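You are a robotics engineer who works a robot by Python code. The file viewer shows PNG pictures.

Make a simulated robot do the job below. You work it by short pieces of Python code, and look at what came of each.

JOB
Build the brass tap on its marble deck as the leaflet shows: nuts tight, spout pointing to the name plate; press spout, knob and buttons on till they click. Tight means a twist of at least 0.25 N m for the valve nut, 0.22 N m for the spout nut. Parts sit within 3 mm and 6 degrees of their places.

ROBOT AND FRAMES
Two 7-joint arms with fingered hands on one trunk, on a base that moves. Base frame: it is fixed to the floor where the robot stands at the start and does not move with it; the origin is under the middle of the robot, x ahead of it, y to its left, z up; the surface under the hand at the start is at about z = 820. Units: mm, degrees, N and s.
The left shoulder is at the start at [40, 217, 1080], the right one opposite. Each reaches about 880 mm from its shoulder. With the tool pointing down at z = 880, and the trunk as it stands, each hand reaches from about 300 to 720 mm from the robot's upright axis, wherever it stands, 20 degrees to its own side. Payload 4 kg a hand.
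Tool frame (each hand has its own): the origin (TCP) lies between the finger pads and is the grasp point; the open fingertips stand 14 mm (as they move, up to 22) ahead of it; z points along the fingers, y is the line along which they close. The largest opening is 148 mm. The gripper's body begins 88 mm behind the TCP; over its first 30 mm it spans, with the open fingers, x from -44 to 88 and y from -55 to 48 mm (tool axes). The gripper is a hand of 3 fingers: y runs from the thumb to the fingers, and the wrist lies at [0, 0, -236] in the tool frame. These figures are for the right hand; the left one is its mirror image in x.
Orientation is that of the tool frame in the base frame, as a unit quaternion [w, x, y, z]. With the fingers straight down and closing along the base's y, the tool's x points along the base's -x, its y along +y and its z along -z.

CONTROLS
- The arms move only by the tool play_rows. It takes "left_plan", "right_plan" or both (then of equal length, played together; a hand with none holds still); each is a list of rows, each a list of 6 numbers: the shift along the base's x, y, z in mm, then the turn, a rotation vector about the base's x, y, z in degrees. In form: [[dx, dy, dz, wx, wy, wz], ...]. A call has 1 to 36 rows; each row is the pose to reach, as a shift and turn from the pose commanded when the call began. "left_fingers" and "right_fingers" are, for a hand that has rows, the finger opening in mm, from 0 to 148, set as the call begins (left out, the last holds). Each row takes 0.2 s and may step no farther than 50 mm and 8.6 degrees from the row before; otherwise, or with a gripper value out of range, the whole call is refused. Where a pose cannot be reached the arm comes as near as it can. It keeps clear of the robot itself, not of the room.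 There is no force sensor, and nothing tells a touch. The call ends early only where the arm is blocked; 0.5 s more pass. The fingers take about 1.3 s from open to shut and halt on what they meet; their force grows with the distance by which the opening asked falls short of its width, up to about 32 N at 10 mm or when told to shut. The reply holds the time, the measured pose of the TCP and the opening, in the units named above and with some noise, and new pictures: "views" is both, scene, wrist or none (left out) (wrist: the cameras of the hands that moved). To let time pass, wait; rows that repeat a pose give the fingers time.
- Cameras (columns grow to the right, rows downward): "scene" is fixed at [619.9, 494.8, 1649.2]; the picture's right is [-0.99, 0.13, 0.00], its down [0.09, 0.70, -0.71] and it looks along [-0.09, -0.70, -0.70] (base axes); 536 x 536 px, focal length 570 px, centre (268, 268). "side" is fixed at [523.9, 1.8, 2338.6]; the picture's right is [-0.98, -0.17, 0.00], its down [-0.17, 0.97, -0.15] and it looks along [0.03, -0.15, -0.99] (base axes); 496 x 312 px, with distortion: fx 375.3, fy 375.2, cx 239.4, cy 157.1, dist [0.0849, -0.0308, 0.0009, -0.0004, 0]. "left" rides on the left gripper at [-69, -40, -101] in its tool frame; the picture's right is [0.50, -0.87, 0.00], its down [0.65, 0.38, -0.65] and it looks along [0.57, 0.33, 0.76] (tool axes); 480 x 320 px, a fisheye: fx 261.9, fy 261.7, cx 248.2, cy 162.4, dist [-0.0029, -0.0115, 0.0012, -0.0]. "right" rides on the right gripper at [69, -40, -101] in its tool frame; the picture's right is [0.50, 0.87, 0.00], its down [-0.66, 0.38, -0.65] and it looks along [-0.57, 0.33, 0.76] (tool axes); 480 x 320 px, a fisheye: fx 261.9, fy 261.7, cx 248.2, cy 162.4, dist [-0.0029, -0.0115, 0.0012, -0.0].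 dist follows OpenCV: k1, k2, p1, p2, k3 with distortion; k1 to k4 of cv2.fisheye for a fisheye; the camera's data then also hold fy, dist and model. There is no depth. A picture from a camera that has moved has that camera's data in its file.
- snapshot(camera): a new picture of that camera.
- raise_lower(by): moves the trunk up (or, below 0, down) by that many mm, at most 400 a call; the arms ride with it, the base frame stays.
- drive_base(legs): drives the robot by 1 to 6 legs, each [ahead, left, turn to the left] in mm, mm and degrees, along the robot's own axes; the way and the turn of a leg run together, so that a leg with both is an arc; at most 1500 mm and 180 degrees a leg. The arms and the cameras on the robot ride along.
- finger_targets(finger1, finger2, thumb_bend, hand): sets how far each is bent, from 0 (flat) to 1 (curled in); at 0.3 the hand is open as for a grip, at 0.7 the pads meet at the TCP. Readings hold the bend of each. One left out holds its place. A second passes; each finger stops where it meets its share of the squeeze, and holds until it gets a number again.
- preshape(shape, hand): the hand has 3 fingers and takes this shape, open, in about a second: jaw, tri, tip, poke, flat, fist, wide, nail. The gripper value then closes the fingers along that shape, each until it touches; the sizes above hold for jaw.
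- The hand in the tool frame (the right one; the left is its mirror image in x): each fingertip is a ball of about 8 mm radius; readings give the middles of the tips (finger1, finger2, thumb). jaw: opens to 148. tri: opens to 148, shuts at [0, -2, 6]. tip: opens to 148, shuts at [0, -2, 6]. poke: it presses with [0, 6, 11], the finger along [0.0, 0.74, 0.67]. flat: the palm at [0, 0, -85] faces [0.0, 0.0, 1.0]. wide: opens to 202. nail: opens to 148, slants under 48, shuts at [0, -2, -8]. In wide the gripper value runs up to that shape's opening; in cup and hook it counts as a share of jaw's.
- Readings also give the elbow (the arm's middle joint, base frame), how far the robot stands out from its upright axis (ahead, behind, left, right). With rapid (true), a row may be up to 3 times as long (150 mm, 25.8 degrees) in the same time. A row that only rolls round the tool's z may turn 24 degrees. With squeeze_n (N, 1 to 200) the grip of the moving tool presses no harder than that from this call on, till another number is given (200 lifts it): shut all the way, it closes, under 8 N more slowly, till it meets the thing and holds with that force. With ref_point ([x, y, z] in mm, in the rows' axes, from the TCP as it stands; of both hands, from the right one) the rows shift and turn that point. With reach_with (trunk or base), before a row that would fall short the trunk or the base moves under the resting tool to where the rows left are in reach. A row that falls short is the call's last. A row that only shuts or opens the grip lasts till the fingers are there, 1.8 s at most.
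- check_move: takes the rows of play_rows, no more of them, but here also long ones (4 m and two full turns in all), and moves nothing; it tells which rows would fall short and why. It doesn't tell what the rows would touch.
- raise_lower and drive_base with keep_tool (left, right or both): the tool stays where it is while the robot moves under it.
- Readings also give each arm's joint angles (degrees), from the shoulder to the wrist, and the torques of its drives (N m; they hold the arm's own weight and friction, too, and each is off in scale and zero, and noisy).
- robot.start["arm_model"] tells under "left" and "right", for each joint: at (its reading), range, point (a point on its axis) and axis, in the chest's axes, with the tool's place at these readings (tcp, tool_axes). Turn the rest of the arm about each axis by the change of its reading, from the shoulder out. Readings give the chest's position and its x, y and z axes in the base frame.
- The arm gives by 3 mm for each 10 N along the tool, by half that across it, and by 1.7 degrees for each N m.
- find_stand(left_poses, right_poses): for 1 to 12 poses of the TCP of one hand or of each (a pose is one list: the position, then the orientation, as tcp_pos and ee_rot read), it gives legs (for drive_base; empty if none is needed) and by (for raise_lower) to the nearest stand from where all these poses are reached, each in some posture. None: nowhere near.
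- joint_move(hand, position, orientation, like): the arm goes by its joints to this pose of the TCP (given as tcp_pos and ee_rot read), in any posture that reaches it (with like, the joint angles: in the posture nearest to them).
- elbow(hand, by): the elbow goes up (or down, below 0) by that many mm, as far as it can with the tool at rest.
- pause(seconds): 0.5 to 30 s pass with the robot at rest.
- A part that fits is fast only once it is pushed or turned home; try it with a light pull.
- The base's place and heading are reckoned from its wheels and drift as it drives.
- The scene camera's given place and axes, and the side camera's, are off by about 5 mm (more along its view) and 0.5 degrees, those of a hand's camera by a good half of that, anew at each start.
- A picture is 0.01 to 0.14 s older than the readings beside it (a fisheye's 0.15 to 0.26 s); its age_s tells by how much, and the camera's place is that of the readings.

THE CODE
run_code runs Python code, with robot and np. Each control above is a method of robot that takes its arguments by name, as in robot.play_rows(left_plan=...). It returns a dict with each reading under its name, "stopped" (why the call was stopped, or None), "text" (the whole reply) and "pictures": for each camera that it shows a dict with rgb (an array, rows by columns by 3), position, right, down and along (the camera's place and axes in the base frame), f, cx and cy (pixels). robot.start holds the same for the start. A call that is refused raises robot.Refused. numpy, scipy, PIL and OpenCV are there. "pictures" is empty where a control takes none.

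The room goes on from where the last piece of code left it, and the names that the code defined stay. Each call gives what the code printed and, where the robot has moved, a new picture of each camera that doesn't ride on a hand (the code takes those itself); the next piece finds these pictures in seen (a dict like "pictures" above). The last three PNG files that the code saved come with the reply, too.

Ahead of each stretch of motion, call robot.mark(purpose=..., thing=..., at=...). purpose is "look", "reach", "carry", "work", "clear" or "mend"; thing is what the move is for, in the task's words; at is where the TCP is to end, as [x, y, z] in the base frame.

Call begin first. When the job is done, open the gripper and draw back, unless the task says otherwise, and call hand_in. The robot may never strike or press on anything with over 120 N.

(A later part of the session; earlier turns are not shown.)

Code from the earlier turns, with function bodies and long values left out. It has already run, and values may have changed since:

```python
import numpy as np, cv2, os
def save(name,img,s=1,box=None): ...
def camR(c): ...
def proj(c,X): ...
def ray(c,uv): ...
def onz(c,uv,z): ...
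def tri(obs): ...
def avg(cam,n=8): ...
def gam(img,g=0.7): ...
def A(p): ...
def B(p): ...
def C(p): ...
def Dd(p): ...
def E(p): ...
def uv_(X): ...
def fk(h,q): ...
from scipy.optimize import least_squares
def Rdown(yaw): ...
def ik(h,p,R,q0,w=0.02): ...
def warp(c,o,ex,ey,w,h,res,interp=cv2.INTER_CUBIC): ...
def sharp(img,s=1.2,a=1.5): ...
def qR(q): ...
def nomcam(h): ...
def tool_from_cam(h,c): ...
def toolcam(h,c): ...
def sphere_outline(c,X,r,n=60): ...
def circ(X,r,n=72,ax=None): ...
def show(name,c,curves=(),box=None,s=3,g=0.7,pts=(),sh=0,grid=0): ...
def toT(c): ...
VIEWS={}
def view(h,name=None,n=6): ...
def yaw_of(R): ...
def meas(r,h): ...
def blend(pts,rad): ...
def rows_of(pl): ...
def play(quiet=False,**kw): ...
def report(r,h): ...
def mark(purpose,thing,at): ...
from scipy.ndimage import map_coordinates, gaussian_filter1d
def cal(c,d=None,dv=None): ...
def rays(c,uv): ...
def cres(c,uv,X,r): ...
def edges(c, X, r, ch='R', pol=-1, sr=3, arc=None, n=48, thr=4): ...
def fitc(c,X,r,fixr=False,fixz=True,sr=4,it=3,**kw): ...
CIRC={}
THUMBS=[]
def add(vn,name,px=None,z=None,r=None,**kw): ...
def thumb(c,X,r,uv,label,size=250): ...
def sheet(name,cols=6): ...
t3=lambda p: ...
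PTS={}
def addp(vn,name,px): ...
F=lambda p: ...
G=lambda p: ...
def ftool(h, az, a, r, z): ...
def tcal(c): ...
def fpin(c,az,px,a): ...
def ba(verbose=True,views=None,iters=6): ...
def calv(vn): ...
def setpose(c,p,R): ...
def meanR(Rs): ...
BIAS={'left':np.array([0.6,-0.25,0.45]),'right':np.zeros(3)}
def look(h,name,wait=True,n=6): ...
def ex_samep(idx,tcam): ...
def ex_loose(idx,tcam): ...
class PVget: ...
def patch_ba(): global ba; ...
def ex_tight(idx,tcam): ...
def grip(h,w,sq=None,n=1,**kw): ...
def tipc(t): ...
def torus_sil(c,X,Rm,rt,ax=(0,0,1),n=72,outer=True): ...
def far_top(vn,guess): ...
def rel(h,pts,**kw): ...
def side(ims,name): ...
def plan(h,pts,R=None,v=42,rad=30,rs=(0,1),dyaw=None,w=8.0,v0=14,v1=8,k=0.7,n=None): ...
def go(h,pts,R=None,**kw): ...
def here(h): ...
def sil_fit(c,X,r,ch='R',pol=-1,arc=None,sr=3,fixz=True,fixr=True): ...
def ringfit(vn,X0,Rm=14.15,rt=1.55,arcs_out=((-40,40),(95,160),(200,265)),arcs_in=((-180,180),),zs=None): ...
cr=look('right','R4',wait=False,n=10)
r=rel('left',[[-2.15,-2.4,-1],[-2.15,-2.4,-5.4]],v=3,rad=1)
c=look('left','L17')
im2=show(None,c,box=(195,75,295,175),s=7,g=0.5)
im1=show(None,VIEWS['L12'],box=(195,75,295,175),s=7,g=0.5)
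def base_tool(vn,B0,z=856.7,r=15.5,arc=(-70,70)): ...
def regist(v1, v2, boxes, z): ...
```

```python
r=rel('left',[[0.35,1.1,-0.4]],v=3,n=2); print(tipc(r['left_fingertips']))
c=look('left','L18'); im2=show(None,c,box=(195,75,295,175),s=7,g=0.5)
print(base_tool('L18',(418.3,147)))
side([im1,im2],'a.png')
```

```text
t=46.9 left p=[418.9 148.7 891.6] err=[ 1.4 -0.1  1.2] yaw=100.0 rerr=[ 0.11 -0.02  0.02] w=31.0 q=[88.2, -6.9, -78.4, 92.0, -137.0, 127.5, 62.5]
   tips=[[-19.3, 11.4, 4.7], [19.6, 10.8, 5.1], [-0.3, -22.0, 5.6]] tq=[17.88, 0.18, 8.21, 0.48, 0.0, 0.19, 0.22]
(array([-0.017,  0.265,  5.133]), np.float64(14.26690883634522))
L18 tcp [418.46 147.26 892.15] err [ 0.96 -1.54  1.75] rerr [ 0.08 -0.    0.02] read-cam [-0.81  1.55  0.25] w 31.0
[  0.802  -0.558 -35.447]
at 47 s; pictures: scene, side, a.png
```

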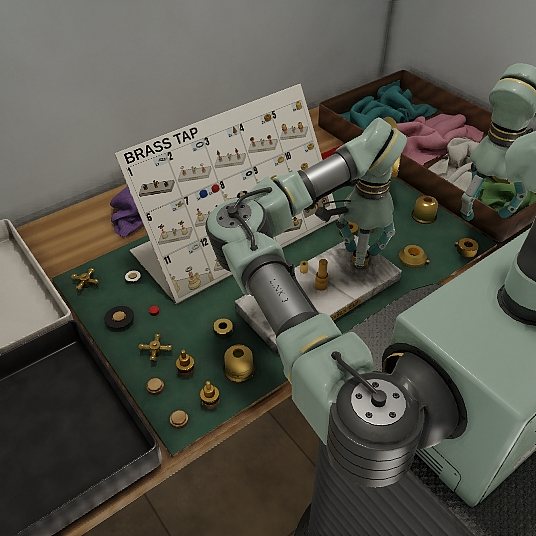

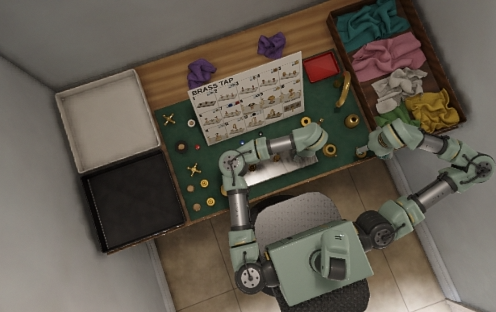

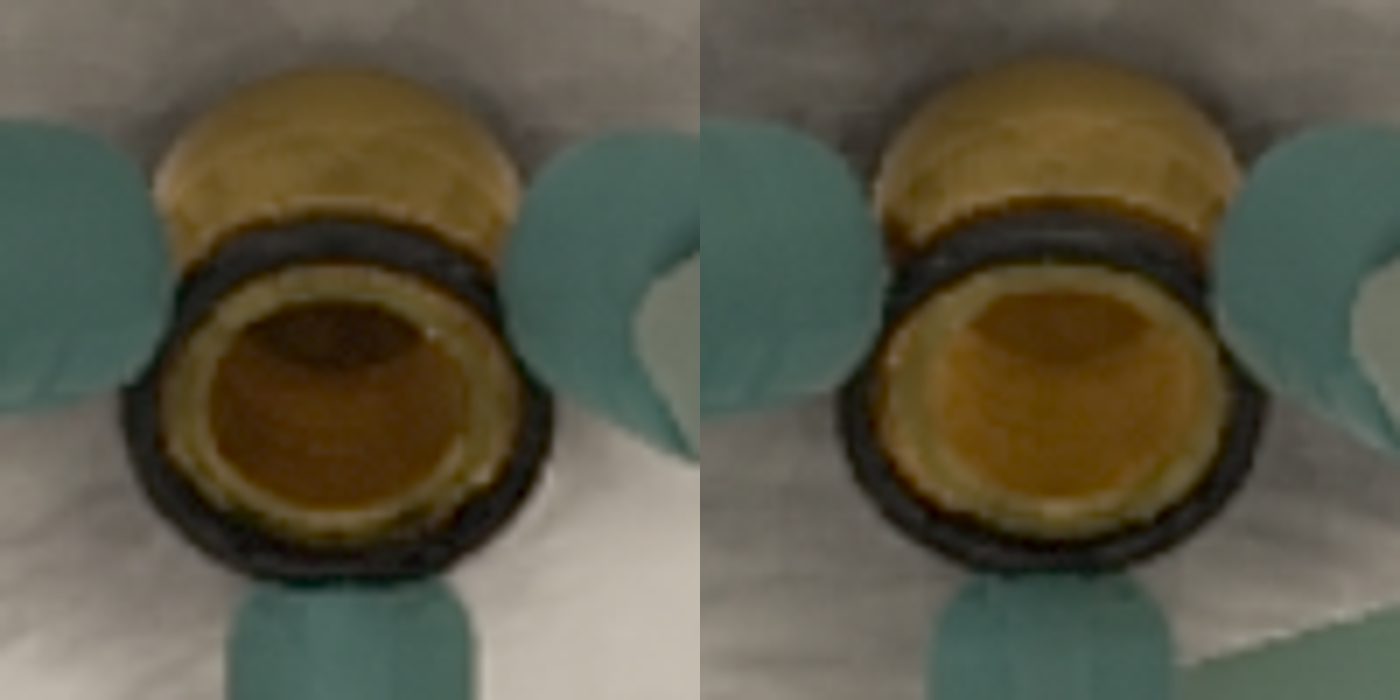

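```python
mark('clear','second valve seal ring',[418.5,147.5,892])
r=grip('left',42)
c=look('left','L19',wait=False); im2=show(None,c,box=(195,75,295,175),s=7,g=0.5); im1=show(None,VIEWS['L13'],box=(195,75,295,175),s=7,g=0.5)
side([im1,im2],'a.png')
cr=look('right','R5',wait=False,n=10); show('b.png',cal(cr),box=(140,215,230,295),s=9,g=0.6,sh=1)
```

```text
t=48.6 left p=[417.9 148.6 892.3] err=[ 0.4 -0.2  1.9] yaw=100.0 rerr=[ 0.11 -0.02  0.02] w=42.8 q=[88.3, -6.9, -78.3, 92.1, -136.9, 127.5, 62.6]
   tips=[[-24.9, 13.6, 4.8], [25.5, 14.0, 4.4], [0.9, -30.2, 6.6]] tq=[17.23, 0.0, 7.97, 0.2, -0.06, 0.1, 0.15]
L19 tcp [418.45 147.16 892.08] err [ 0.95 -1.64  1.68] rerr [ 0.08 -0.    0.01] read-cam [-0.88  1.58  0.36] w 42.8
R5 tcp [332.74 -84.31 950.86] err [-0.66 -1.51  0.86] rerr [ 0.06  0.24 -0.06] read-cam [ 0.69 -0.99 -1.94] w 62.3
at 49 s; pictures: scene, side, a.png, b.png
```

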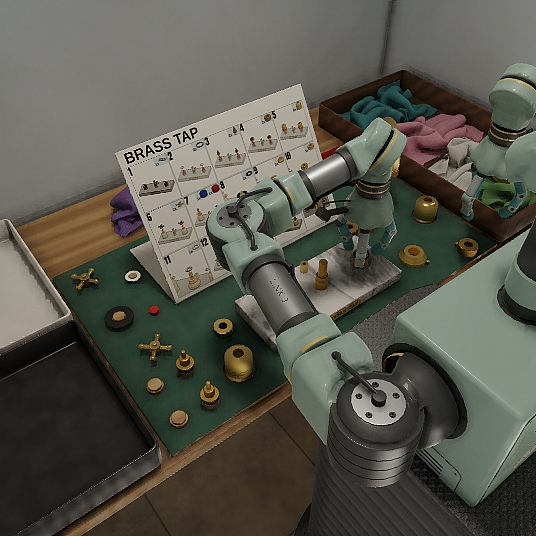

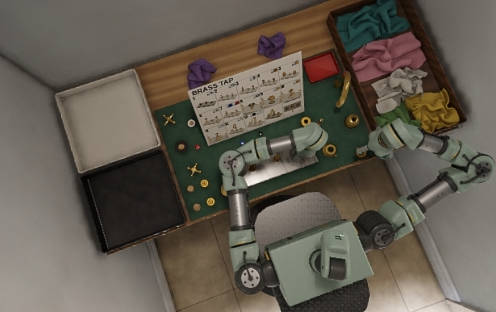

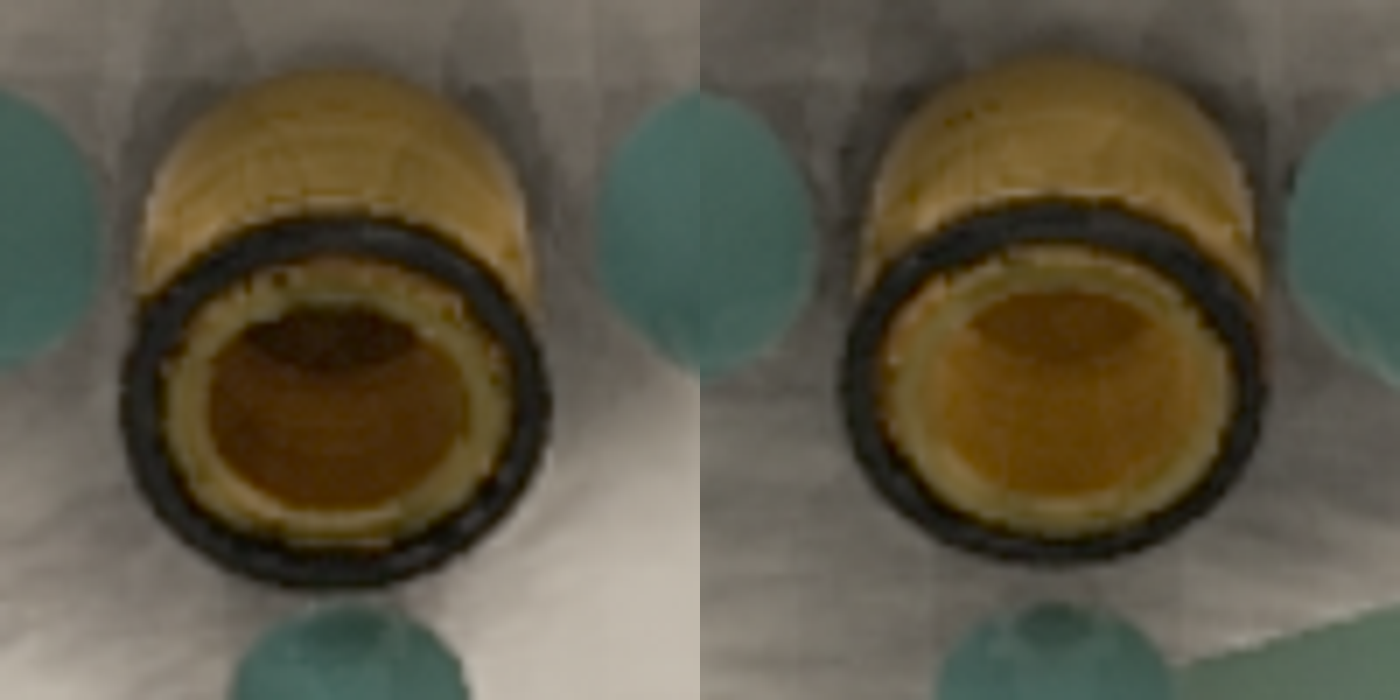

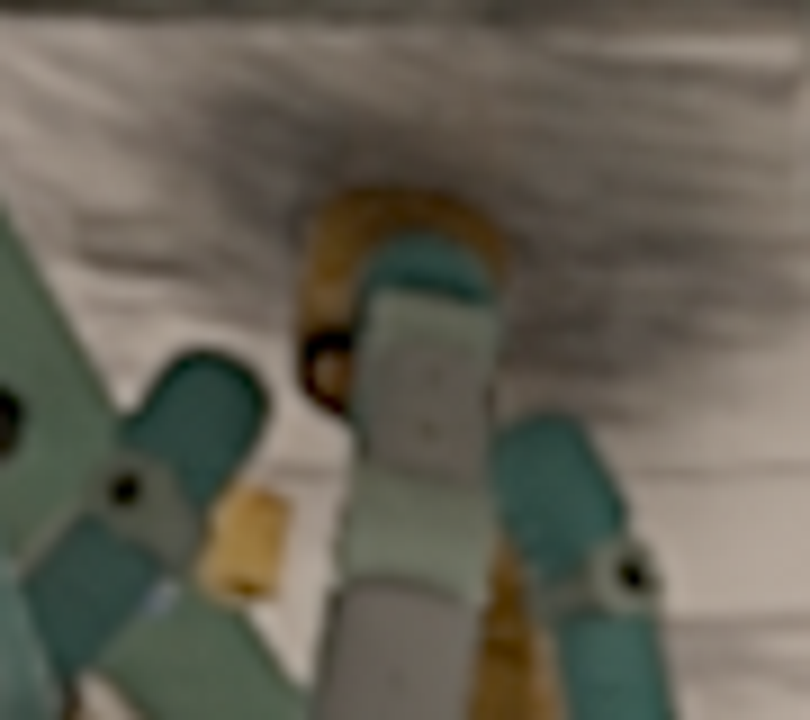

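```python
add('L19','bRbore',(195+362/7,75+395/7),884,9.55,pol=1,ch='B',sr=2,thr=1.5); sheet('b.png')
BIAS['left']=np.array([0.4,-1.0,1.1])
mark('reach','valve',[423.5,549.2,868.5])
p=here('left')
r=go('left',[[p[0],p[1],950],[423.5,549.2,950],[423.5,549.2,868.6]],rad=[35,55],f=32,v1=5)
c=look('left','L20'); cc=cal(c)
X,rr=add('L20','v1fl',arc=(-45,45),fixr=True,sr=3); print(c['tR'].T@(X-c['tp'])); THUMBS.clear()
show('a.png',cc,[circ(X,15.3),circ(X+[0,0,15],9),circ(X+[0,0,30],4),circ(X+[0,0,-3],15.3)],box=(185,55,305,195),s=8,g=0.5)
```

```text
L19 bRbore [420.02 146.24 884.  ] 9.68 31 0.42
t=53.0 left p=[422.8 548.5 867.2] err=[-0.3 -1.7 -0.3] yaw=100.0 rerr=[ 0.11 -0.02  0.02] w=31.0 q=[84.7, 57.3, -77.5, 124.3, -129.9, 121.6, 34.3]
   tips=[[-21.2, 11.9, 5.7], [20.7, 12.3, 6.3], [0.0, -24.9, 5.6]] tq=[13.38, 1.81, 7.34, -0.45, -0.06, 0.02, 0.13]
L20 tcp [423.75 547.58 867.83] err [ 0.65 -2.62  0.33] rerr [ 0.09 -0.01  0.06] read-cam [-1.55  1.44 -0.71] w 31.0
L20 v1fl [423.97 548.81 853.46] 15.31 10 0.16
[-1.155 -0.43  14.365]
at 54 s; pictures: scene, side, b.png, a.png
```

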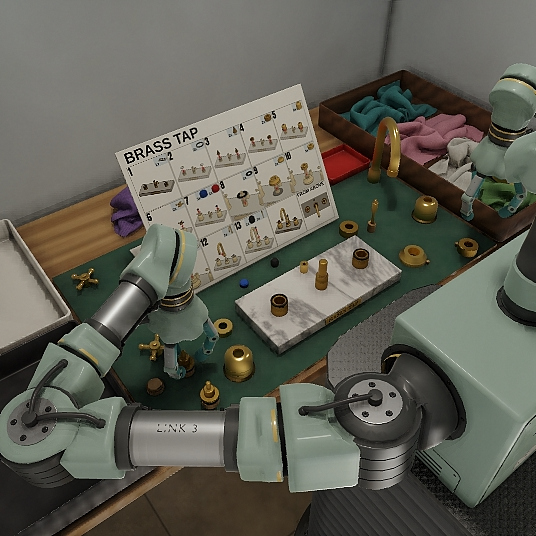

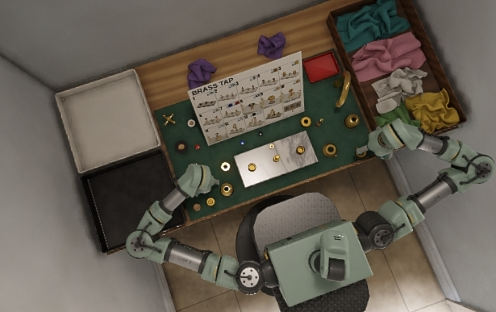

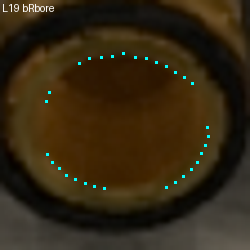

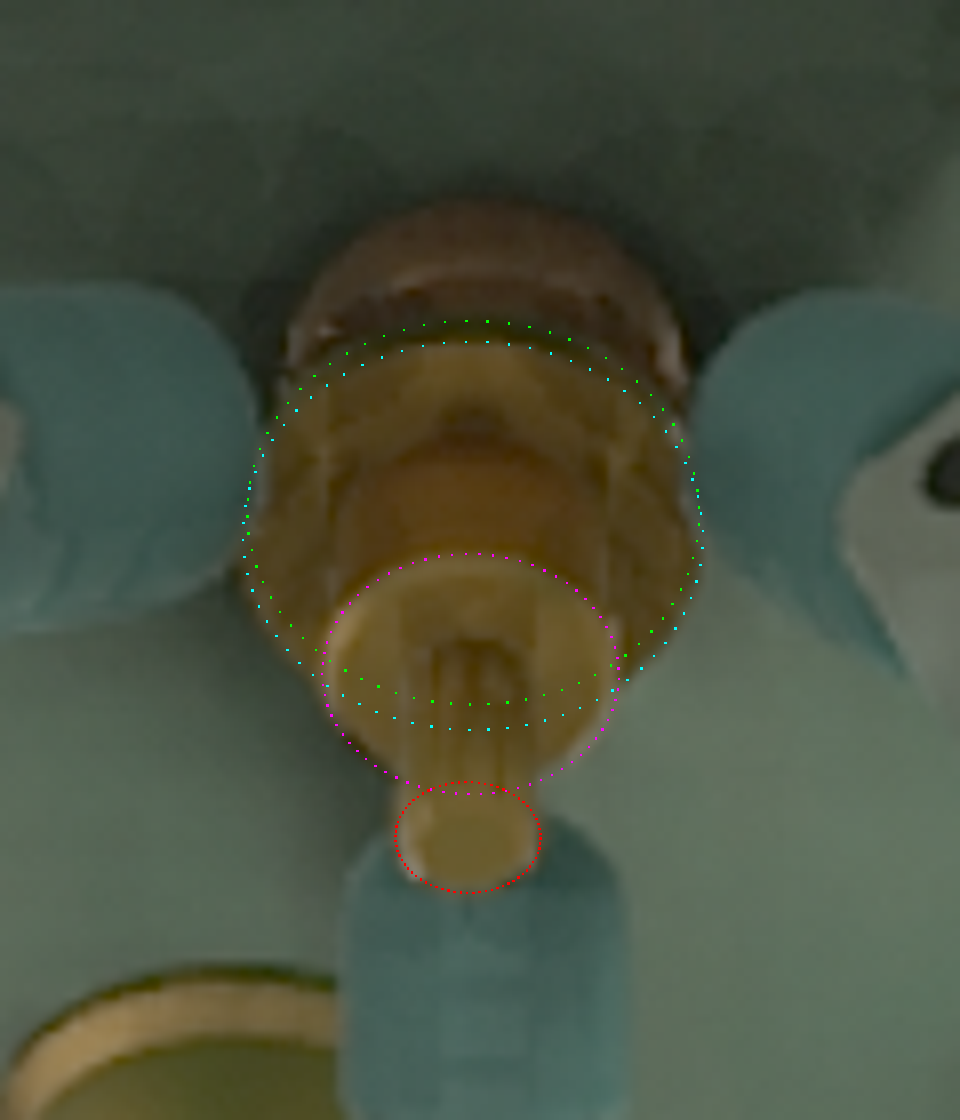

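```python
r=grip('left',0,10); print(tipc(r['left_fingertips']))
c=look('left','L21',wait=False); im1=show(None,c,box=(185,55,305,195),s=6,g=0.5)
mark('carry','valve',[419,147,902.5])
p=here('left')
r=go('left',[[p[0],p[1],940],[421,300,975],[419.2,147.3,975],[419.2,147.3,928]],rad=[35,60,30],v0=6,k=0.6,v1=5); print(tipc(r['left_fingertips']))
c=look('left','L22'); im2=show(None,c,box=(185,55,305,195),s=6,g=0.5)
side([im1,im2],'a.png')
cr=look('right','R6',wait=False,n=10); show('b.png',cal(cr),box=(120,215,250,320),s=9,g=0.6,sh=1)
```

```text
t=55.1 left p=[422.9 548.9 867.2] err=[-0.2 -1.3 -0.3] yaw=100.0 rerr=[ 0.11 -0.02  0.02] w=18.0 q=[84.7, 57.4, -77.5, 124.2, -129.9, 121.6, 34.2]
   tips=[[-13.1, 6.0, 5.2], [11.7, 7.7, 5.7], [0.2, -14.3, 4.5]] tq=[13.3, 1.03, 7.7, 0.07, -0.06, 0.08, 0.19]
(array([-0.226, -0.072,  5.133]), np.float64(6.234471904961607))
L21 tcp [423.75 547.51 867.62] err [ 0.65 -2.69  0.12] rerr [ 0.1  -0.    0.06] read-cam [-1.4   1.47 -0.71] w 18.0
t=58.9 left p=[420.8 148.8 928.1] err=[2.  0.5 1.2] yaw=100.0 rerr=[ 0.11 -0.02  0.02] w=17.2 q=[93.0, -7.3, -77.0, 89.9, -133.3, 128.8, 61.0]
   tips=[[-11.7, 7.2, 4.6], [11.7, 6.2, 5.2], [0.2, -14.3, 4.5]] tq=[17.13, 0.62, 7.64, -0.36, -0.16, -0.01, 0.2]
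(array([-0.309, -0.539,  4.767]), np.float64(5.7707624597393306))
L22 tcp [420.84 146.64 927.89] err [ 2.04 -1.66  0.99] rerr [ 0.08 -0.05  0.03] read-cam [ 0.12  2.09 -0.31] w 17.2
R6 tcp [332.43 -84.22 950.95] err [-0.97 -1.42  0.95] rerr [ 0.06  0.24 -0.06] read-cam [-0.13 -0.77 -1.75] w 62.3
at 59 s; pictures: scene, side, a.png, b.png
```

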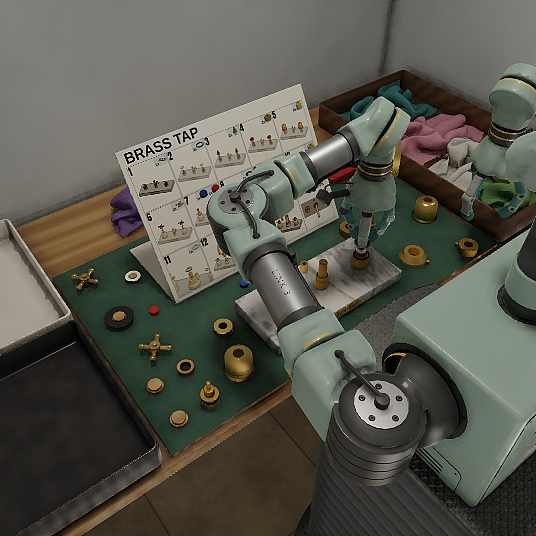

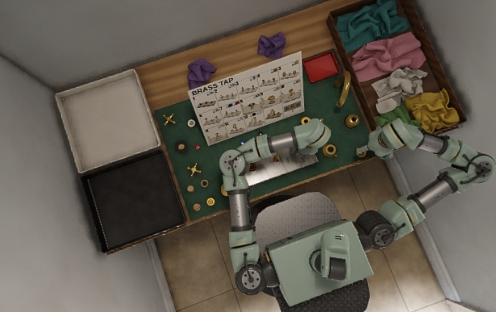

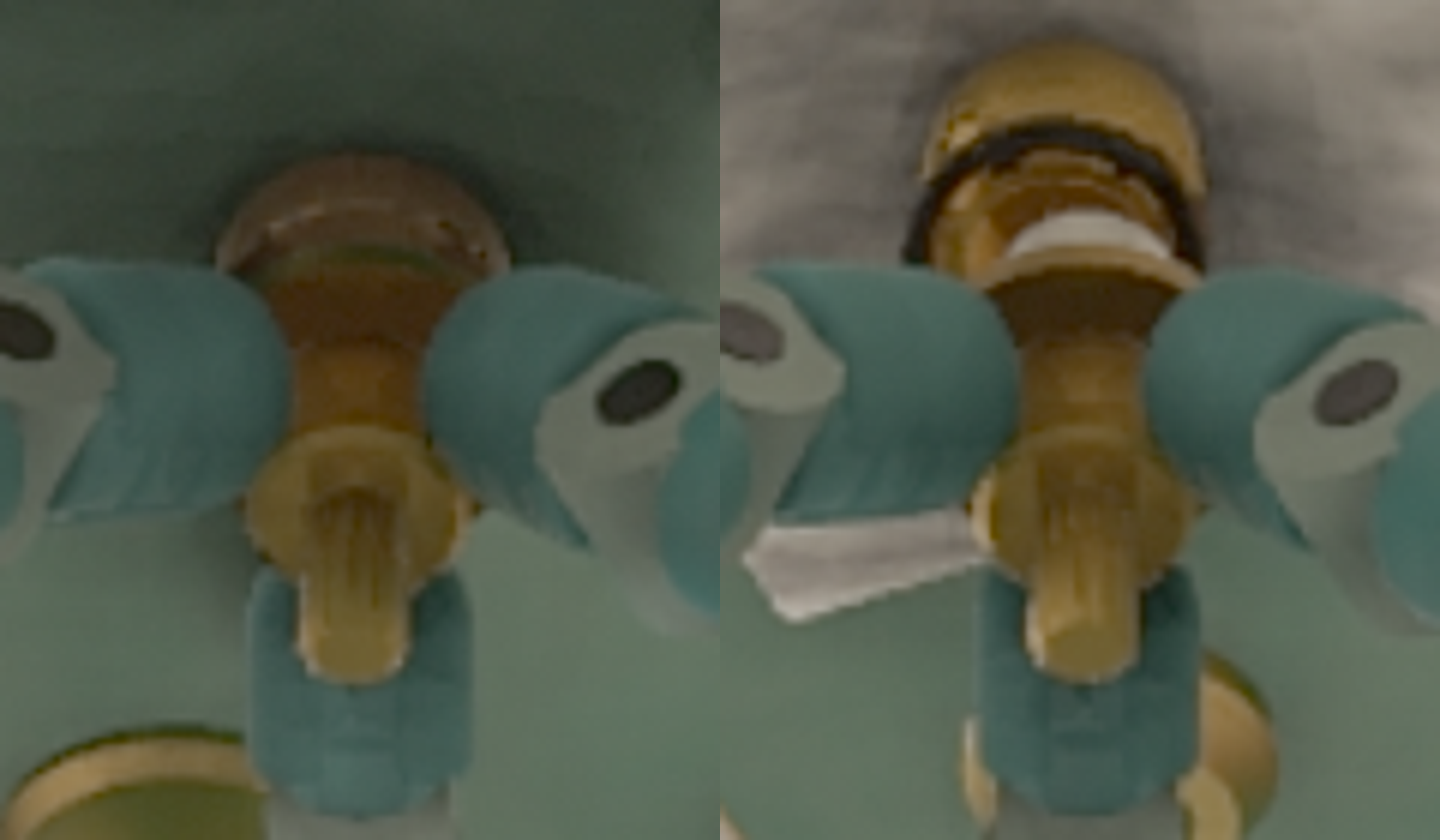

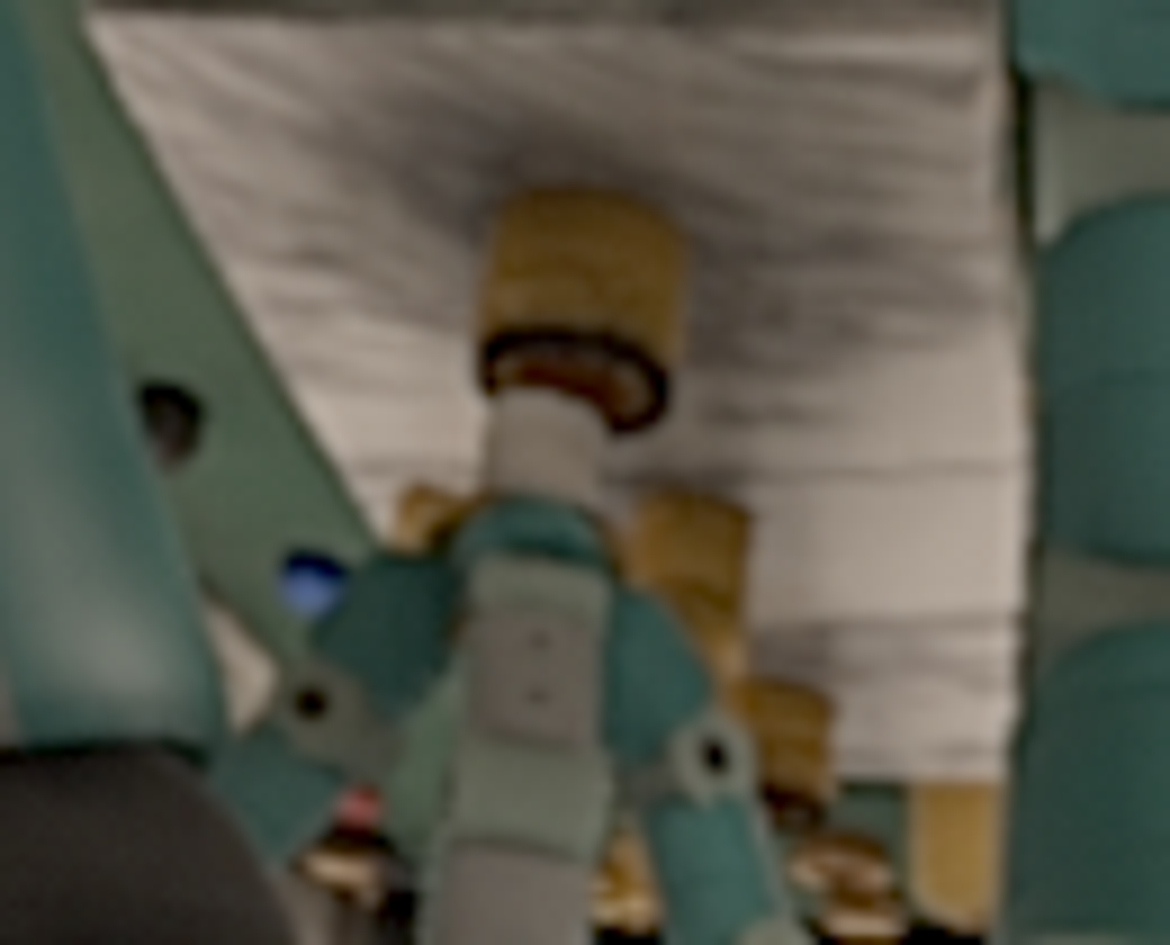

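```python
c=VIEWS['L22']; cc=cal(c); cR=cal('R6')
Xb=base_tool('L22',(419,147))+c['tp']; print('body (left cam)',Xb)
zf=c['tp'][2]-14.4
Xf,rf,uv,e=fitc(cc,[421.3,147.3,zf],15.3,fixr=True,ch='R',pol=1,arc=(-25,25),sr=3,n=120); print('flange',Xf,len(uv),e)
for L in [18,20,22,24]:
    Xw,rw,uv,e=fitc(cc,[422,147,zf-L],8.8,fixr=True,ch='B',pol=-1,arc=(-60,60),sr=4,n=72); print(L,'foot',Xw,len(uv),e)
Xw,rw,uv,e=fitc(cc,[422,147,zf-22],8.8,fixr=False,ch='B',pol=-1,arc=(-60,60),sr=4,n=72); print('foot',Xw,rw)
print('stem top',onz(cc,(185+(1083-720)/6,55+646/6),zf+30),'neck top',onz(cc,(185+(1083-720)/6,55+513/6),zf+15))
def cyl(X,r,z0,z1,c,n=12):
    d=np.array(X[:2])-c['position'][:2]; d/=np.linalg.norm(d); t=np.array([-d[1],d[0]])
    return np.array([np.r_[np.array(X[:2])+s*r*t,z] for s in(-1,1) for z in np.linspace(z0,z1,n)])
XR=np.array([418.9,147.5,884])
im1=show(None,cc,[circ(Xw,rw),circ([Xb[0],Xb[1],884],9.55),circ([Xb[0],Xb[1],882.9],15.7),circ(Xf,15.3)],box=(205,55,285,135),s=10,g=0.55)
im2=show(None,cR,[circ(Xw,rw),circ(XR,9.55),circ([XR[0],XR[1],882.9],15.7),circ([XR[0],XR[1],856.7],15.5)],box=(160,230,210,280),s=16,g=0.6,sh=1)
side([im1,im2],'a.png')
```

```text
body (left cam) [419.121 147.705 856.7  ]
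flange [421.747 146.821 913.487] 17 0.13480787838307598
18 foot [422.876 149.574 895.487] 25 0.1875447193504719
20 foot [422.559 148.718 893.487] 25 0.21273206561998764
22 foot [422.228 147.865 891.487] 25 0.2461948460125996
24 foot [421.899 147.014 889.487] 25 0.27418126553076944
foot [421.823 146.77  891.487] 9.799183779429333
stem top [421.29  145.999 943.487] neck top [421.69  147.214 928.487]
at 59 s; pictures: a.png
```

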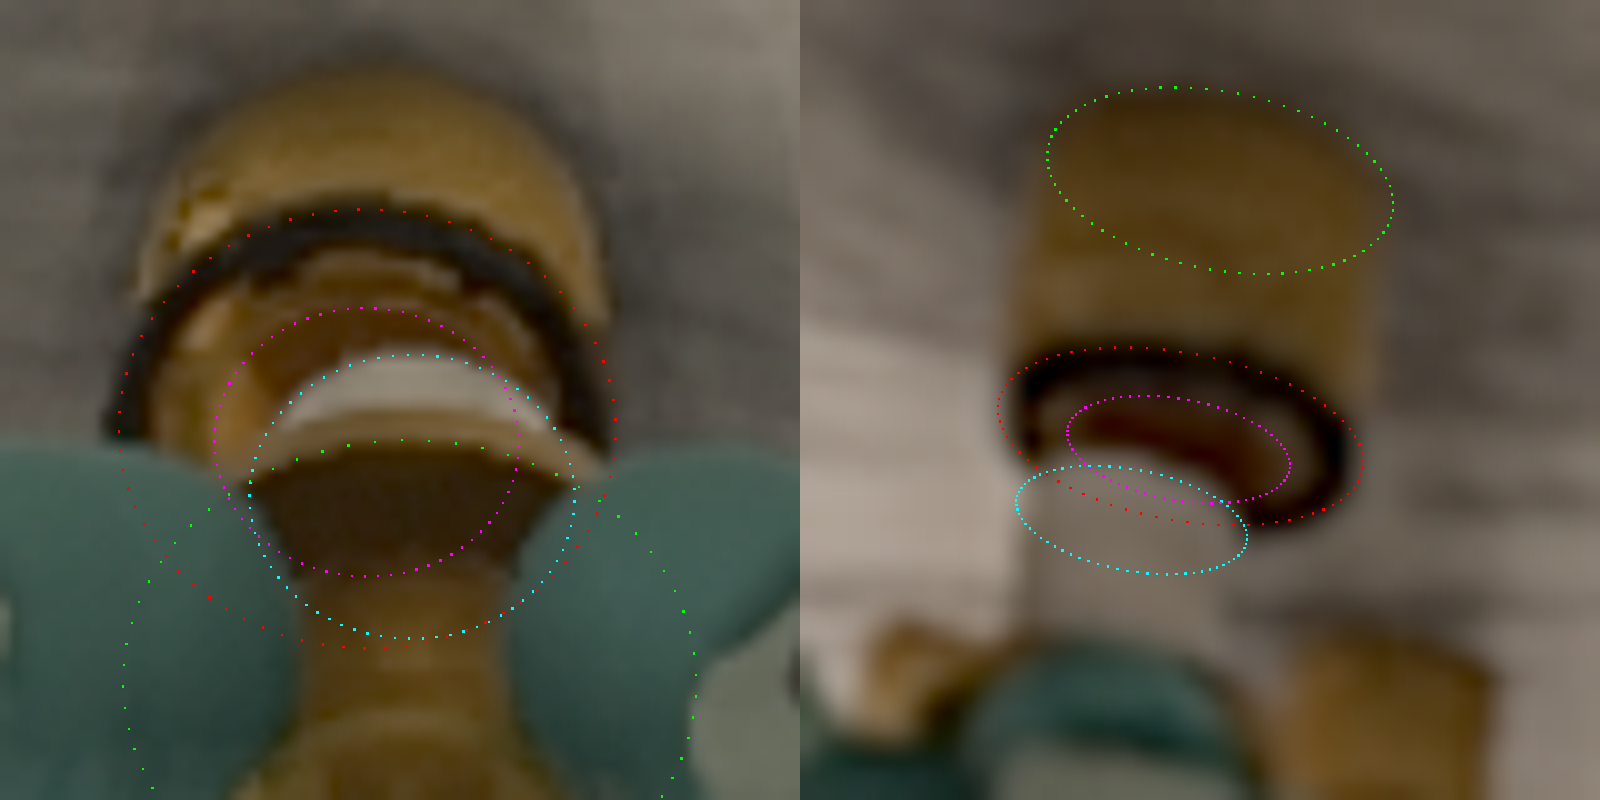

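```python
r=rel('left',[[-2.9,0.8,-3.5]],v=3,n=2)
def valve_off(vn,B0):
    c=VIEWS[vn]; cc=cal(c); Xb=base_tool(vn,B0)+c['tp']; zf=c['tp'][2]-14.4
    Xf,rf,uv,e=fitc(cc,[c['tp'][0]+.5,c['tp'][1],zf],15.3,fixr=True,ch='R',pol=1,arc=(-25,25),sr=3,n=120)
    Xw,rw,uv,e=fitc(cc,[c['tp'][0]+.5,c['tp'][1],zf-24],9.0,fixr=True,ch='B',pol=-1,arc=(-60,60),sr=4,n=72)
    print('body',Xb,'flange',Xf,'foot',Xw,'off',(Xb-Xw)[:2])
    return cc,Xb,Xf,Xw
c=look('left','L23'); cc,Xb,Xf,Xw=valve_off('L23',(419,147))
cr=look('right','R7',wait=False,n=10)
im1=show(None,cc,[circ(Xw,9),circ([Xb[0],Xb[1],884],9.55)],box=(205,55,285,135),s=10,g=0.55)
im2=show(None,cal(cr),[],box=(160,230,210,280),s=16,g=0.6,sh=1)
side([im1,im2],'a.png')
```

```text
t=60.3 left p=[416.8 148.1 924.1] err=[ 0.9 -1.   0.7] yaw=100.0 rerr=[ 0.11 -0.02  0.02] w=17.2 q=[92.5, -7.2, -77.1, 90.9, -133.6, 128.6, 61.9]
   tips=[[-12.9, 7.7, 5.6], [11.7, 6.2, 5.2], [0.2, -14.3, 4.5]] tq=[16.97, 1.33, 7.92, -0.16, -0.08, 0.03, 0.17]
L23 tcp [416.67 146.81 924.24] err [ 0.77 -2.29  0.84] rerr [0.07 0.04 0.01] read-cam [ 0.24  1.29 -0.4 ] w 16.5
body [417.948 146.805 856.7  ] flange [417.507 147.387 909.841] foot [417.971 146.637 885.841] off [-0.024  0.168]
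R7 tcp [332.42 -84.22 950.94] err [-0.98 -1.42  0.94] rerr [ 0.06  0.24 -0.06] read-cam [-0.11 -0.76 -1.74] w 62.3
at 61 s; pictures: scene, side, a.png
```

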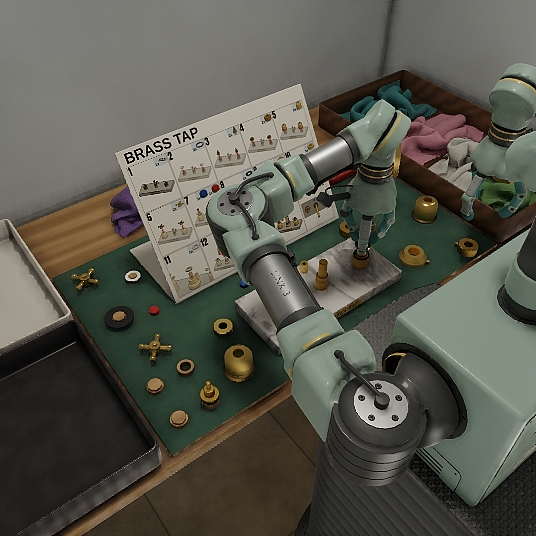

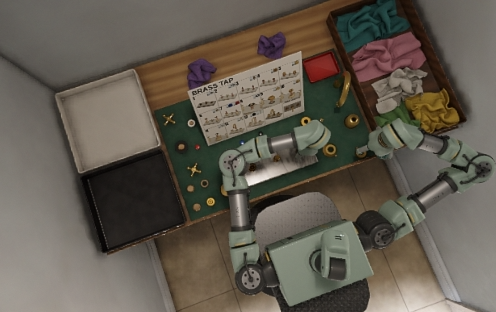

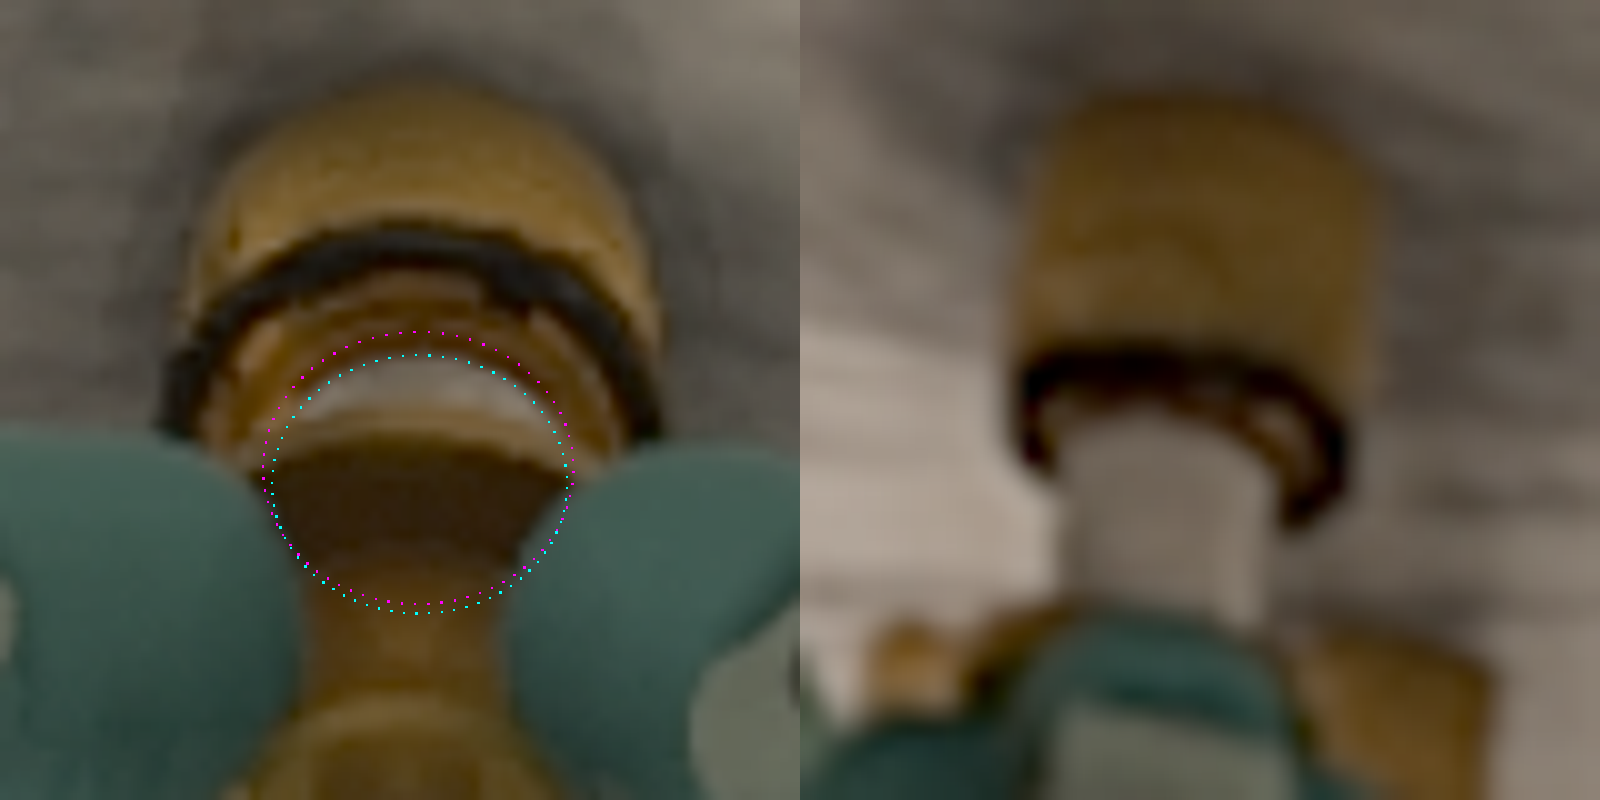

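```python
r=rel('left',[[0,0,-8]],v=3)
e=meas(r,'left')[0]-here('left'); print(e)
if e[2]<2.0:
    r=rel('left',[[0,0,-16]],v=6,v1=3)
c=look('left','L24'); cc=cal(c)
cr=look('right','R8',wait=False,n=10)
im1=show(None,cc,[],box=(190,70,300,180),s=7.3,g=0.55)
im2=show(None,cal(cr),[],box=(150,220,220,290),s=11.4,g=0.6,sh=1)
side([im1,im2],'a.png')
```

```text
t=62.0 left p=[416.3 148.4 917.5] err=[ 0.4 -0.7  2.1] yaw=100.0 rerr=[ 0.11 -0.02  0.02] w=16.2 q=[91.7, -7.1, -77.5, 91.4, -134.0, 128.1, 62.4]
   tips=[[-11.6, 7.3, 6.0], [13.2, 5.6, 5.1], [0.2, -14.3, 4.5]] tq=[16.96, -0.2, 7.83, -0.55, 0.02, -0.01, 0.12]
[-0.001  0.283  1.   ]
t=63.0 left p=[416.9 148.4 902.4] err=[ 1.  -0.7  3. ] yaw=100.0 rerr=[ 0.11 -0.02  0.02] w=16.2 q=[90.2, -6.9, -78.4, 91.9, -134.8, 127.0, 63.2]
   tips=[[-11.6, 7.3, 6.0], [13.2, 5.6, 5.1], [0.2, -14.3, 4.5]] tq=[14.6, 0.15, 6.15, 0.61, 0.25, 0.22, 0.18]
L24 tcp [416.6  147.68 902.52] err [ 0.7  -1.42  3.12] rerr [ 0.09 -0.06  0.03] read-cam [ 0.56  0.51 -0.37] w 16.2
R8 tcp [332.4  -84.2  950.95] err [-1.   -1.4   0.95] rerr [ 0.06  0.24 -0.06] read-cam [-0.22 -0.72 -1.75] w 62.3
at 63 s; pictures: scene, side, a.png
```

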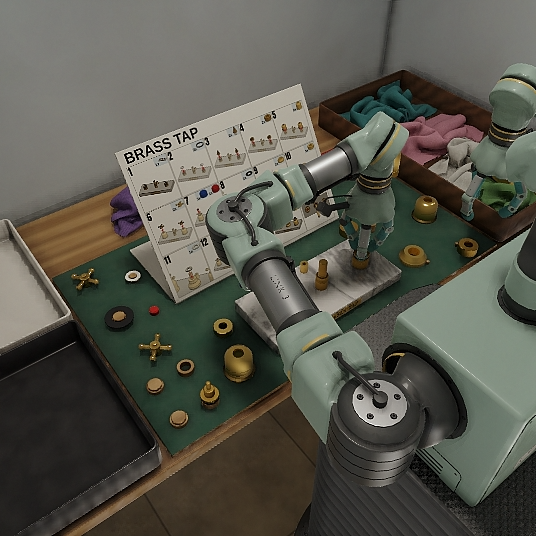

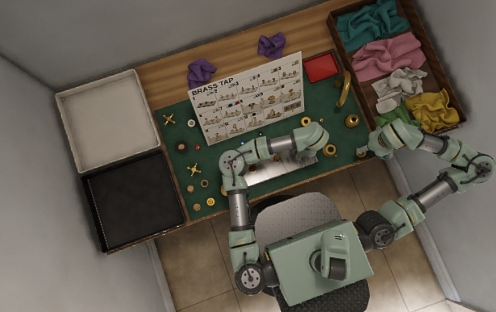

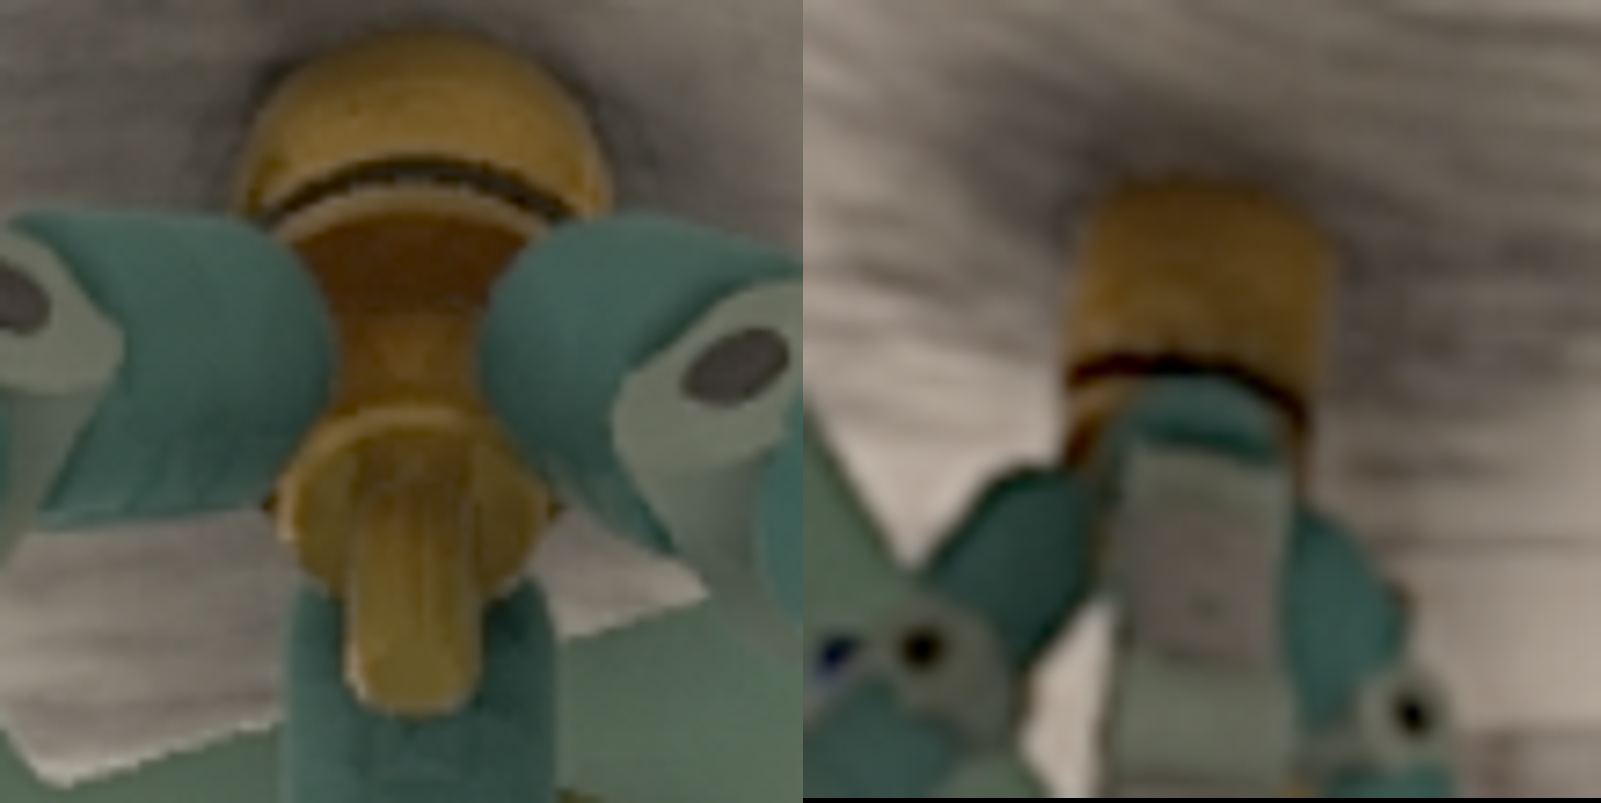

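```python
mark('clear','valve',[417,147.5,950])
r=grip('left',32,quiet=True)
mark('reach','second valve',[346.3,548.7,868])
BIAS['left']=np.array([0.6,-1.6,0.8])
p=here('left')
r=go('left',[[p[0],p[1],952],[346.3,548.7,952],[346.3,548.7,868.3]],rad=[30,55],v1=5)
c=look('left','L25'); cc=cal(c)
X,rr,uv,e=fitc(cc,[346.3,548.7,853.46],15.3,arc=(-45,45),fixr=True,sr=4,n=96); print(X,c['tR'].T@(X-c['tp']))
im1=show(None,cc,[circ(X,15.3),circ(X+[0,0,15],9),circ(X+[0,0,30],4),circ(X+[0,0,-3],15.3)],box=(185,55,305,195),s=5,g=0.5)
cr=look('right','R9',wait=False,n=10)
im2=show(None,cal(cr),[],box=(150,220,220,310),s=7.8,g=0.6,sh=1)
side([im1,im2],'a.png')
```

```text
t=70.0 left p=[347.2 550.1 868.5] err=[ 1.5 -0.2  1. ] yaw=100.0 rerr=[ 0.11 -0.02 -0.02] w=31.1 q=[79.4, 62.9, -70.6, 140.0, -129.2, 124.6, 42.4]
   tips=[[-20.2, 12.0, 5.8], [21.5, 12.1, 5.1], [-0.4, -24.8, 5.7]] tq=[11.19, 1.7, 6.42, -0.7, -0.15, 0.16, 0.21]
L25 tcp [347.03 549.01 868.59] err [ 1.33 -1.29  1.09] rerr [0.03 0.06 0.01] read-cam [ 0.48  0.9  -0.14] w 31.1
[345.21  548.896 853.46 ] [-0.195  1.799 15.128]
R9 tcp [331.59 -82.83 951.69] err [-1.81 -0.03  1.69] rerr [-0.04  0.29 -0.02] read-cam [ 0.83 -1.49  1.19] w 62.3
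at 70 s; pictures: scene, side, a.png
```

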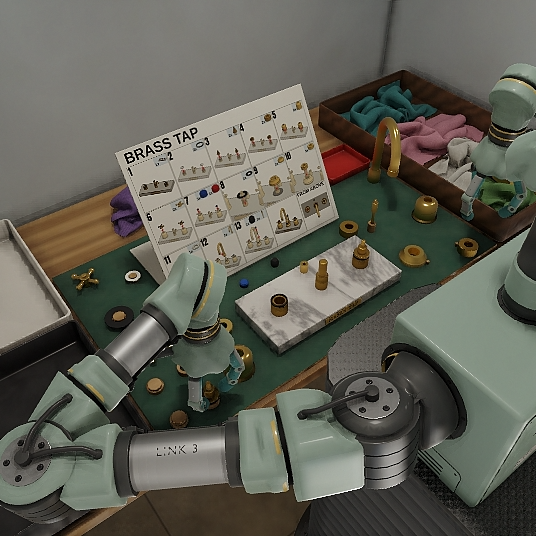

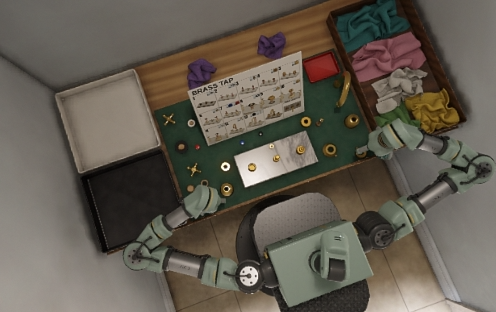

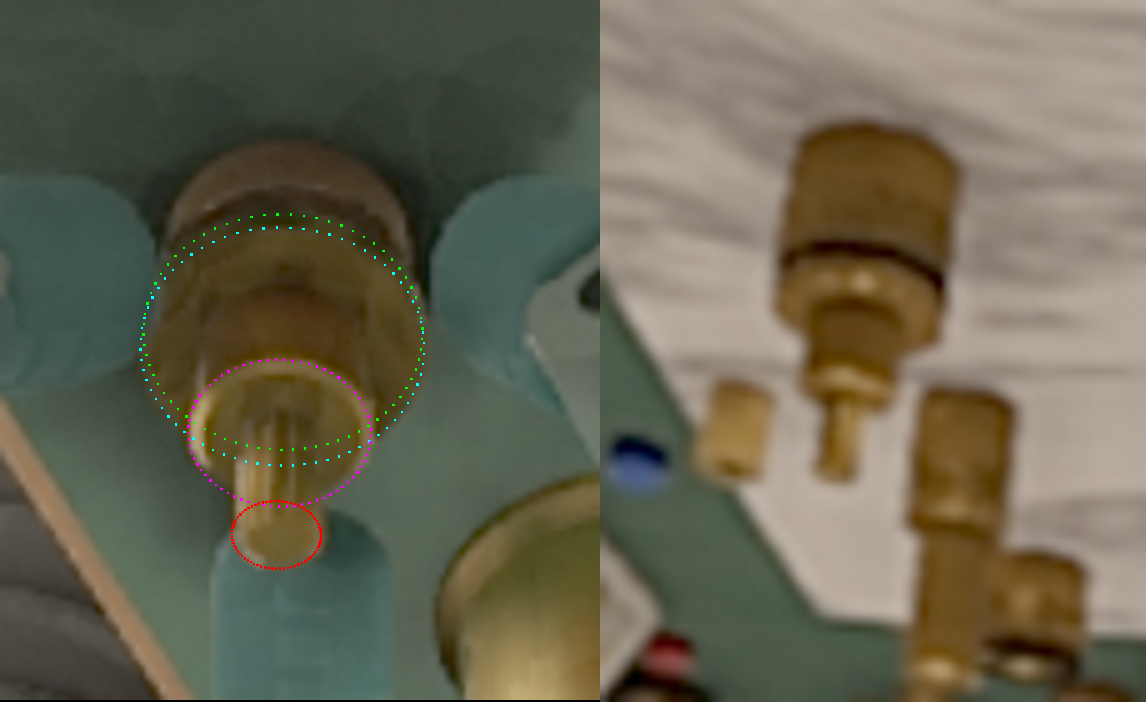

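```python
r=play(left=[(np.array([-1.3,0,-0.6]),np.zeros(3))]*2,quiet=True)
r=grip('left',0,10)
mark('carry','second valve',[416,350.5,902.5])
p=here('left')
r=go('left',[[p[0],p[1],944],[416,350.5,944],[416,350.5,925.3]],rad=[25,14],v0=6,k=0.6,v1=5)
c=look('left','L26'); cc,Xb,Xf,Xw=valve_off('L26',(417,350.6))
cr=look('right','R10',wait=False,n=10)
im1=show(None,cc,[circ(Xw,9),circ([Xb[0],Xb[1],884],9.55),circ(Xf,15.3),circ(Xf+[0,0,30],4)],box=(195,55,295,175),s=7,g=0.55)
im2=show(None,cal(cr),[],box=(180,280,230,320),s=14,g=0.6,sh=1)
side([im1,im2],'a.png')
```

```text
t=72.2 left p=[345.9 549.5 866.9] err=[ 1.5 -0.8  0. ] yaw=100.1 rerr=[0.13 0.09 0.13] w=14.0 q=[79.2, 63.0, -70.6, 140.2, -129.3, 124.4, 42.6]
   tips=[[-14.1, 7.5, 6.4], [14.9, 8.7, 7.1], [0.3, -13.3, 4.7]] tq=[10.59, 1.98, 6.8, -0.71, -0.31, -0.1, 0.17]
t=75.2 left p=[416.4 350.  924.1] err=[ 1.  -2.1 -0.4] yaw=100.1 rerr=[0.13 0.09 0.13] w=14.5 q=[89.3, 24.1, -72.9, 119.0, -131.4, 132.9, 56.2]
   tips=[[-13.1, 7.5, 6.0], [14.1, 7.6, 6.1], [-0.3, -12.5, 5.3]] tq=[16.76, 0.69, 7.87, -0.53, -0.05, 0.02, 0.17]
L26 tcp [415.65 349.32 924.73] err [ 0.25 -2.78  0.23] rerr [0.1  0.01 0.05] read-cam [ 1.14  0.57 -0.88] w 14.5
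body [416.703 350.38  856.7  ] flange [414.167 349.498 910.331] foot [416.157 349.782 886.331] off [0.546 0.598]
R10 tcp [331.71 -84.63 951.53] err [-1.69 -1.83  1.53] rerr [ 0.02  0.21 -0.08] read-cam [0.81 0.46 0.96] w 62.3
at 76 s; pictures: scene, side, a.png
```

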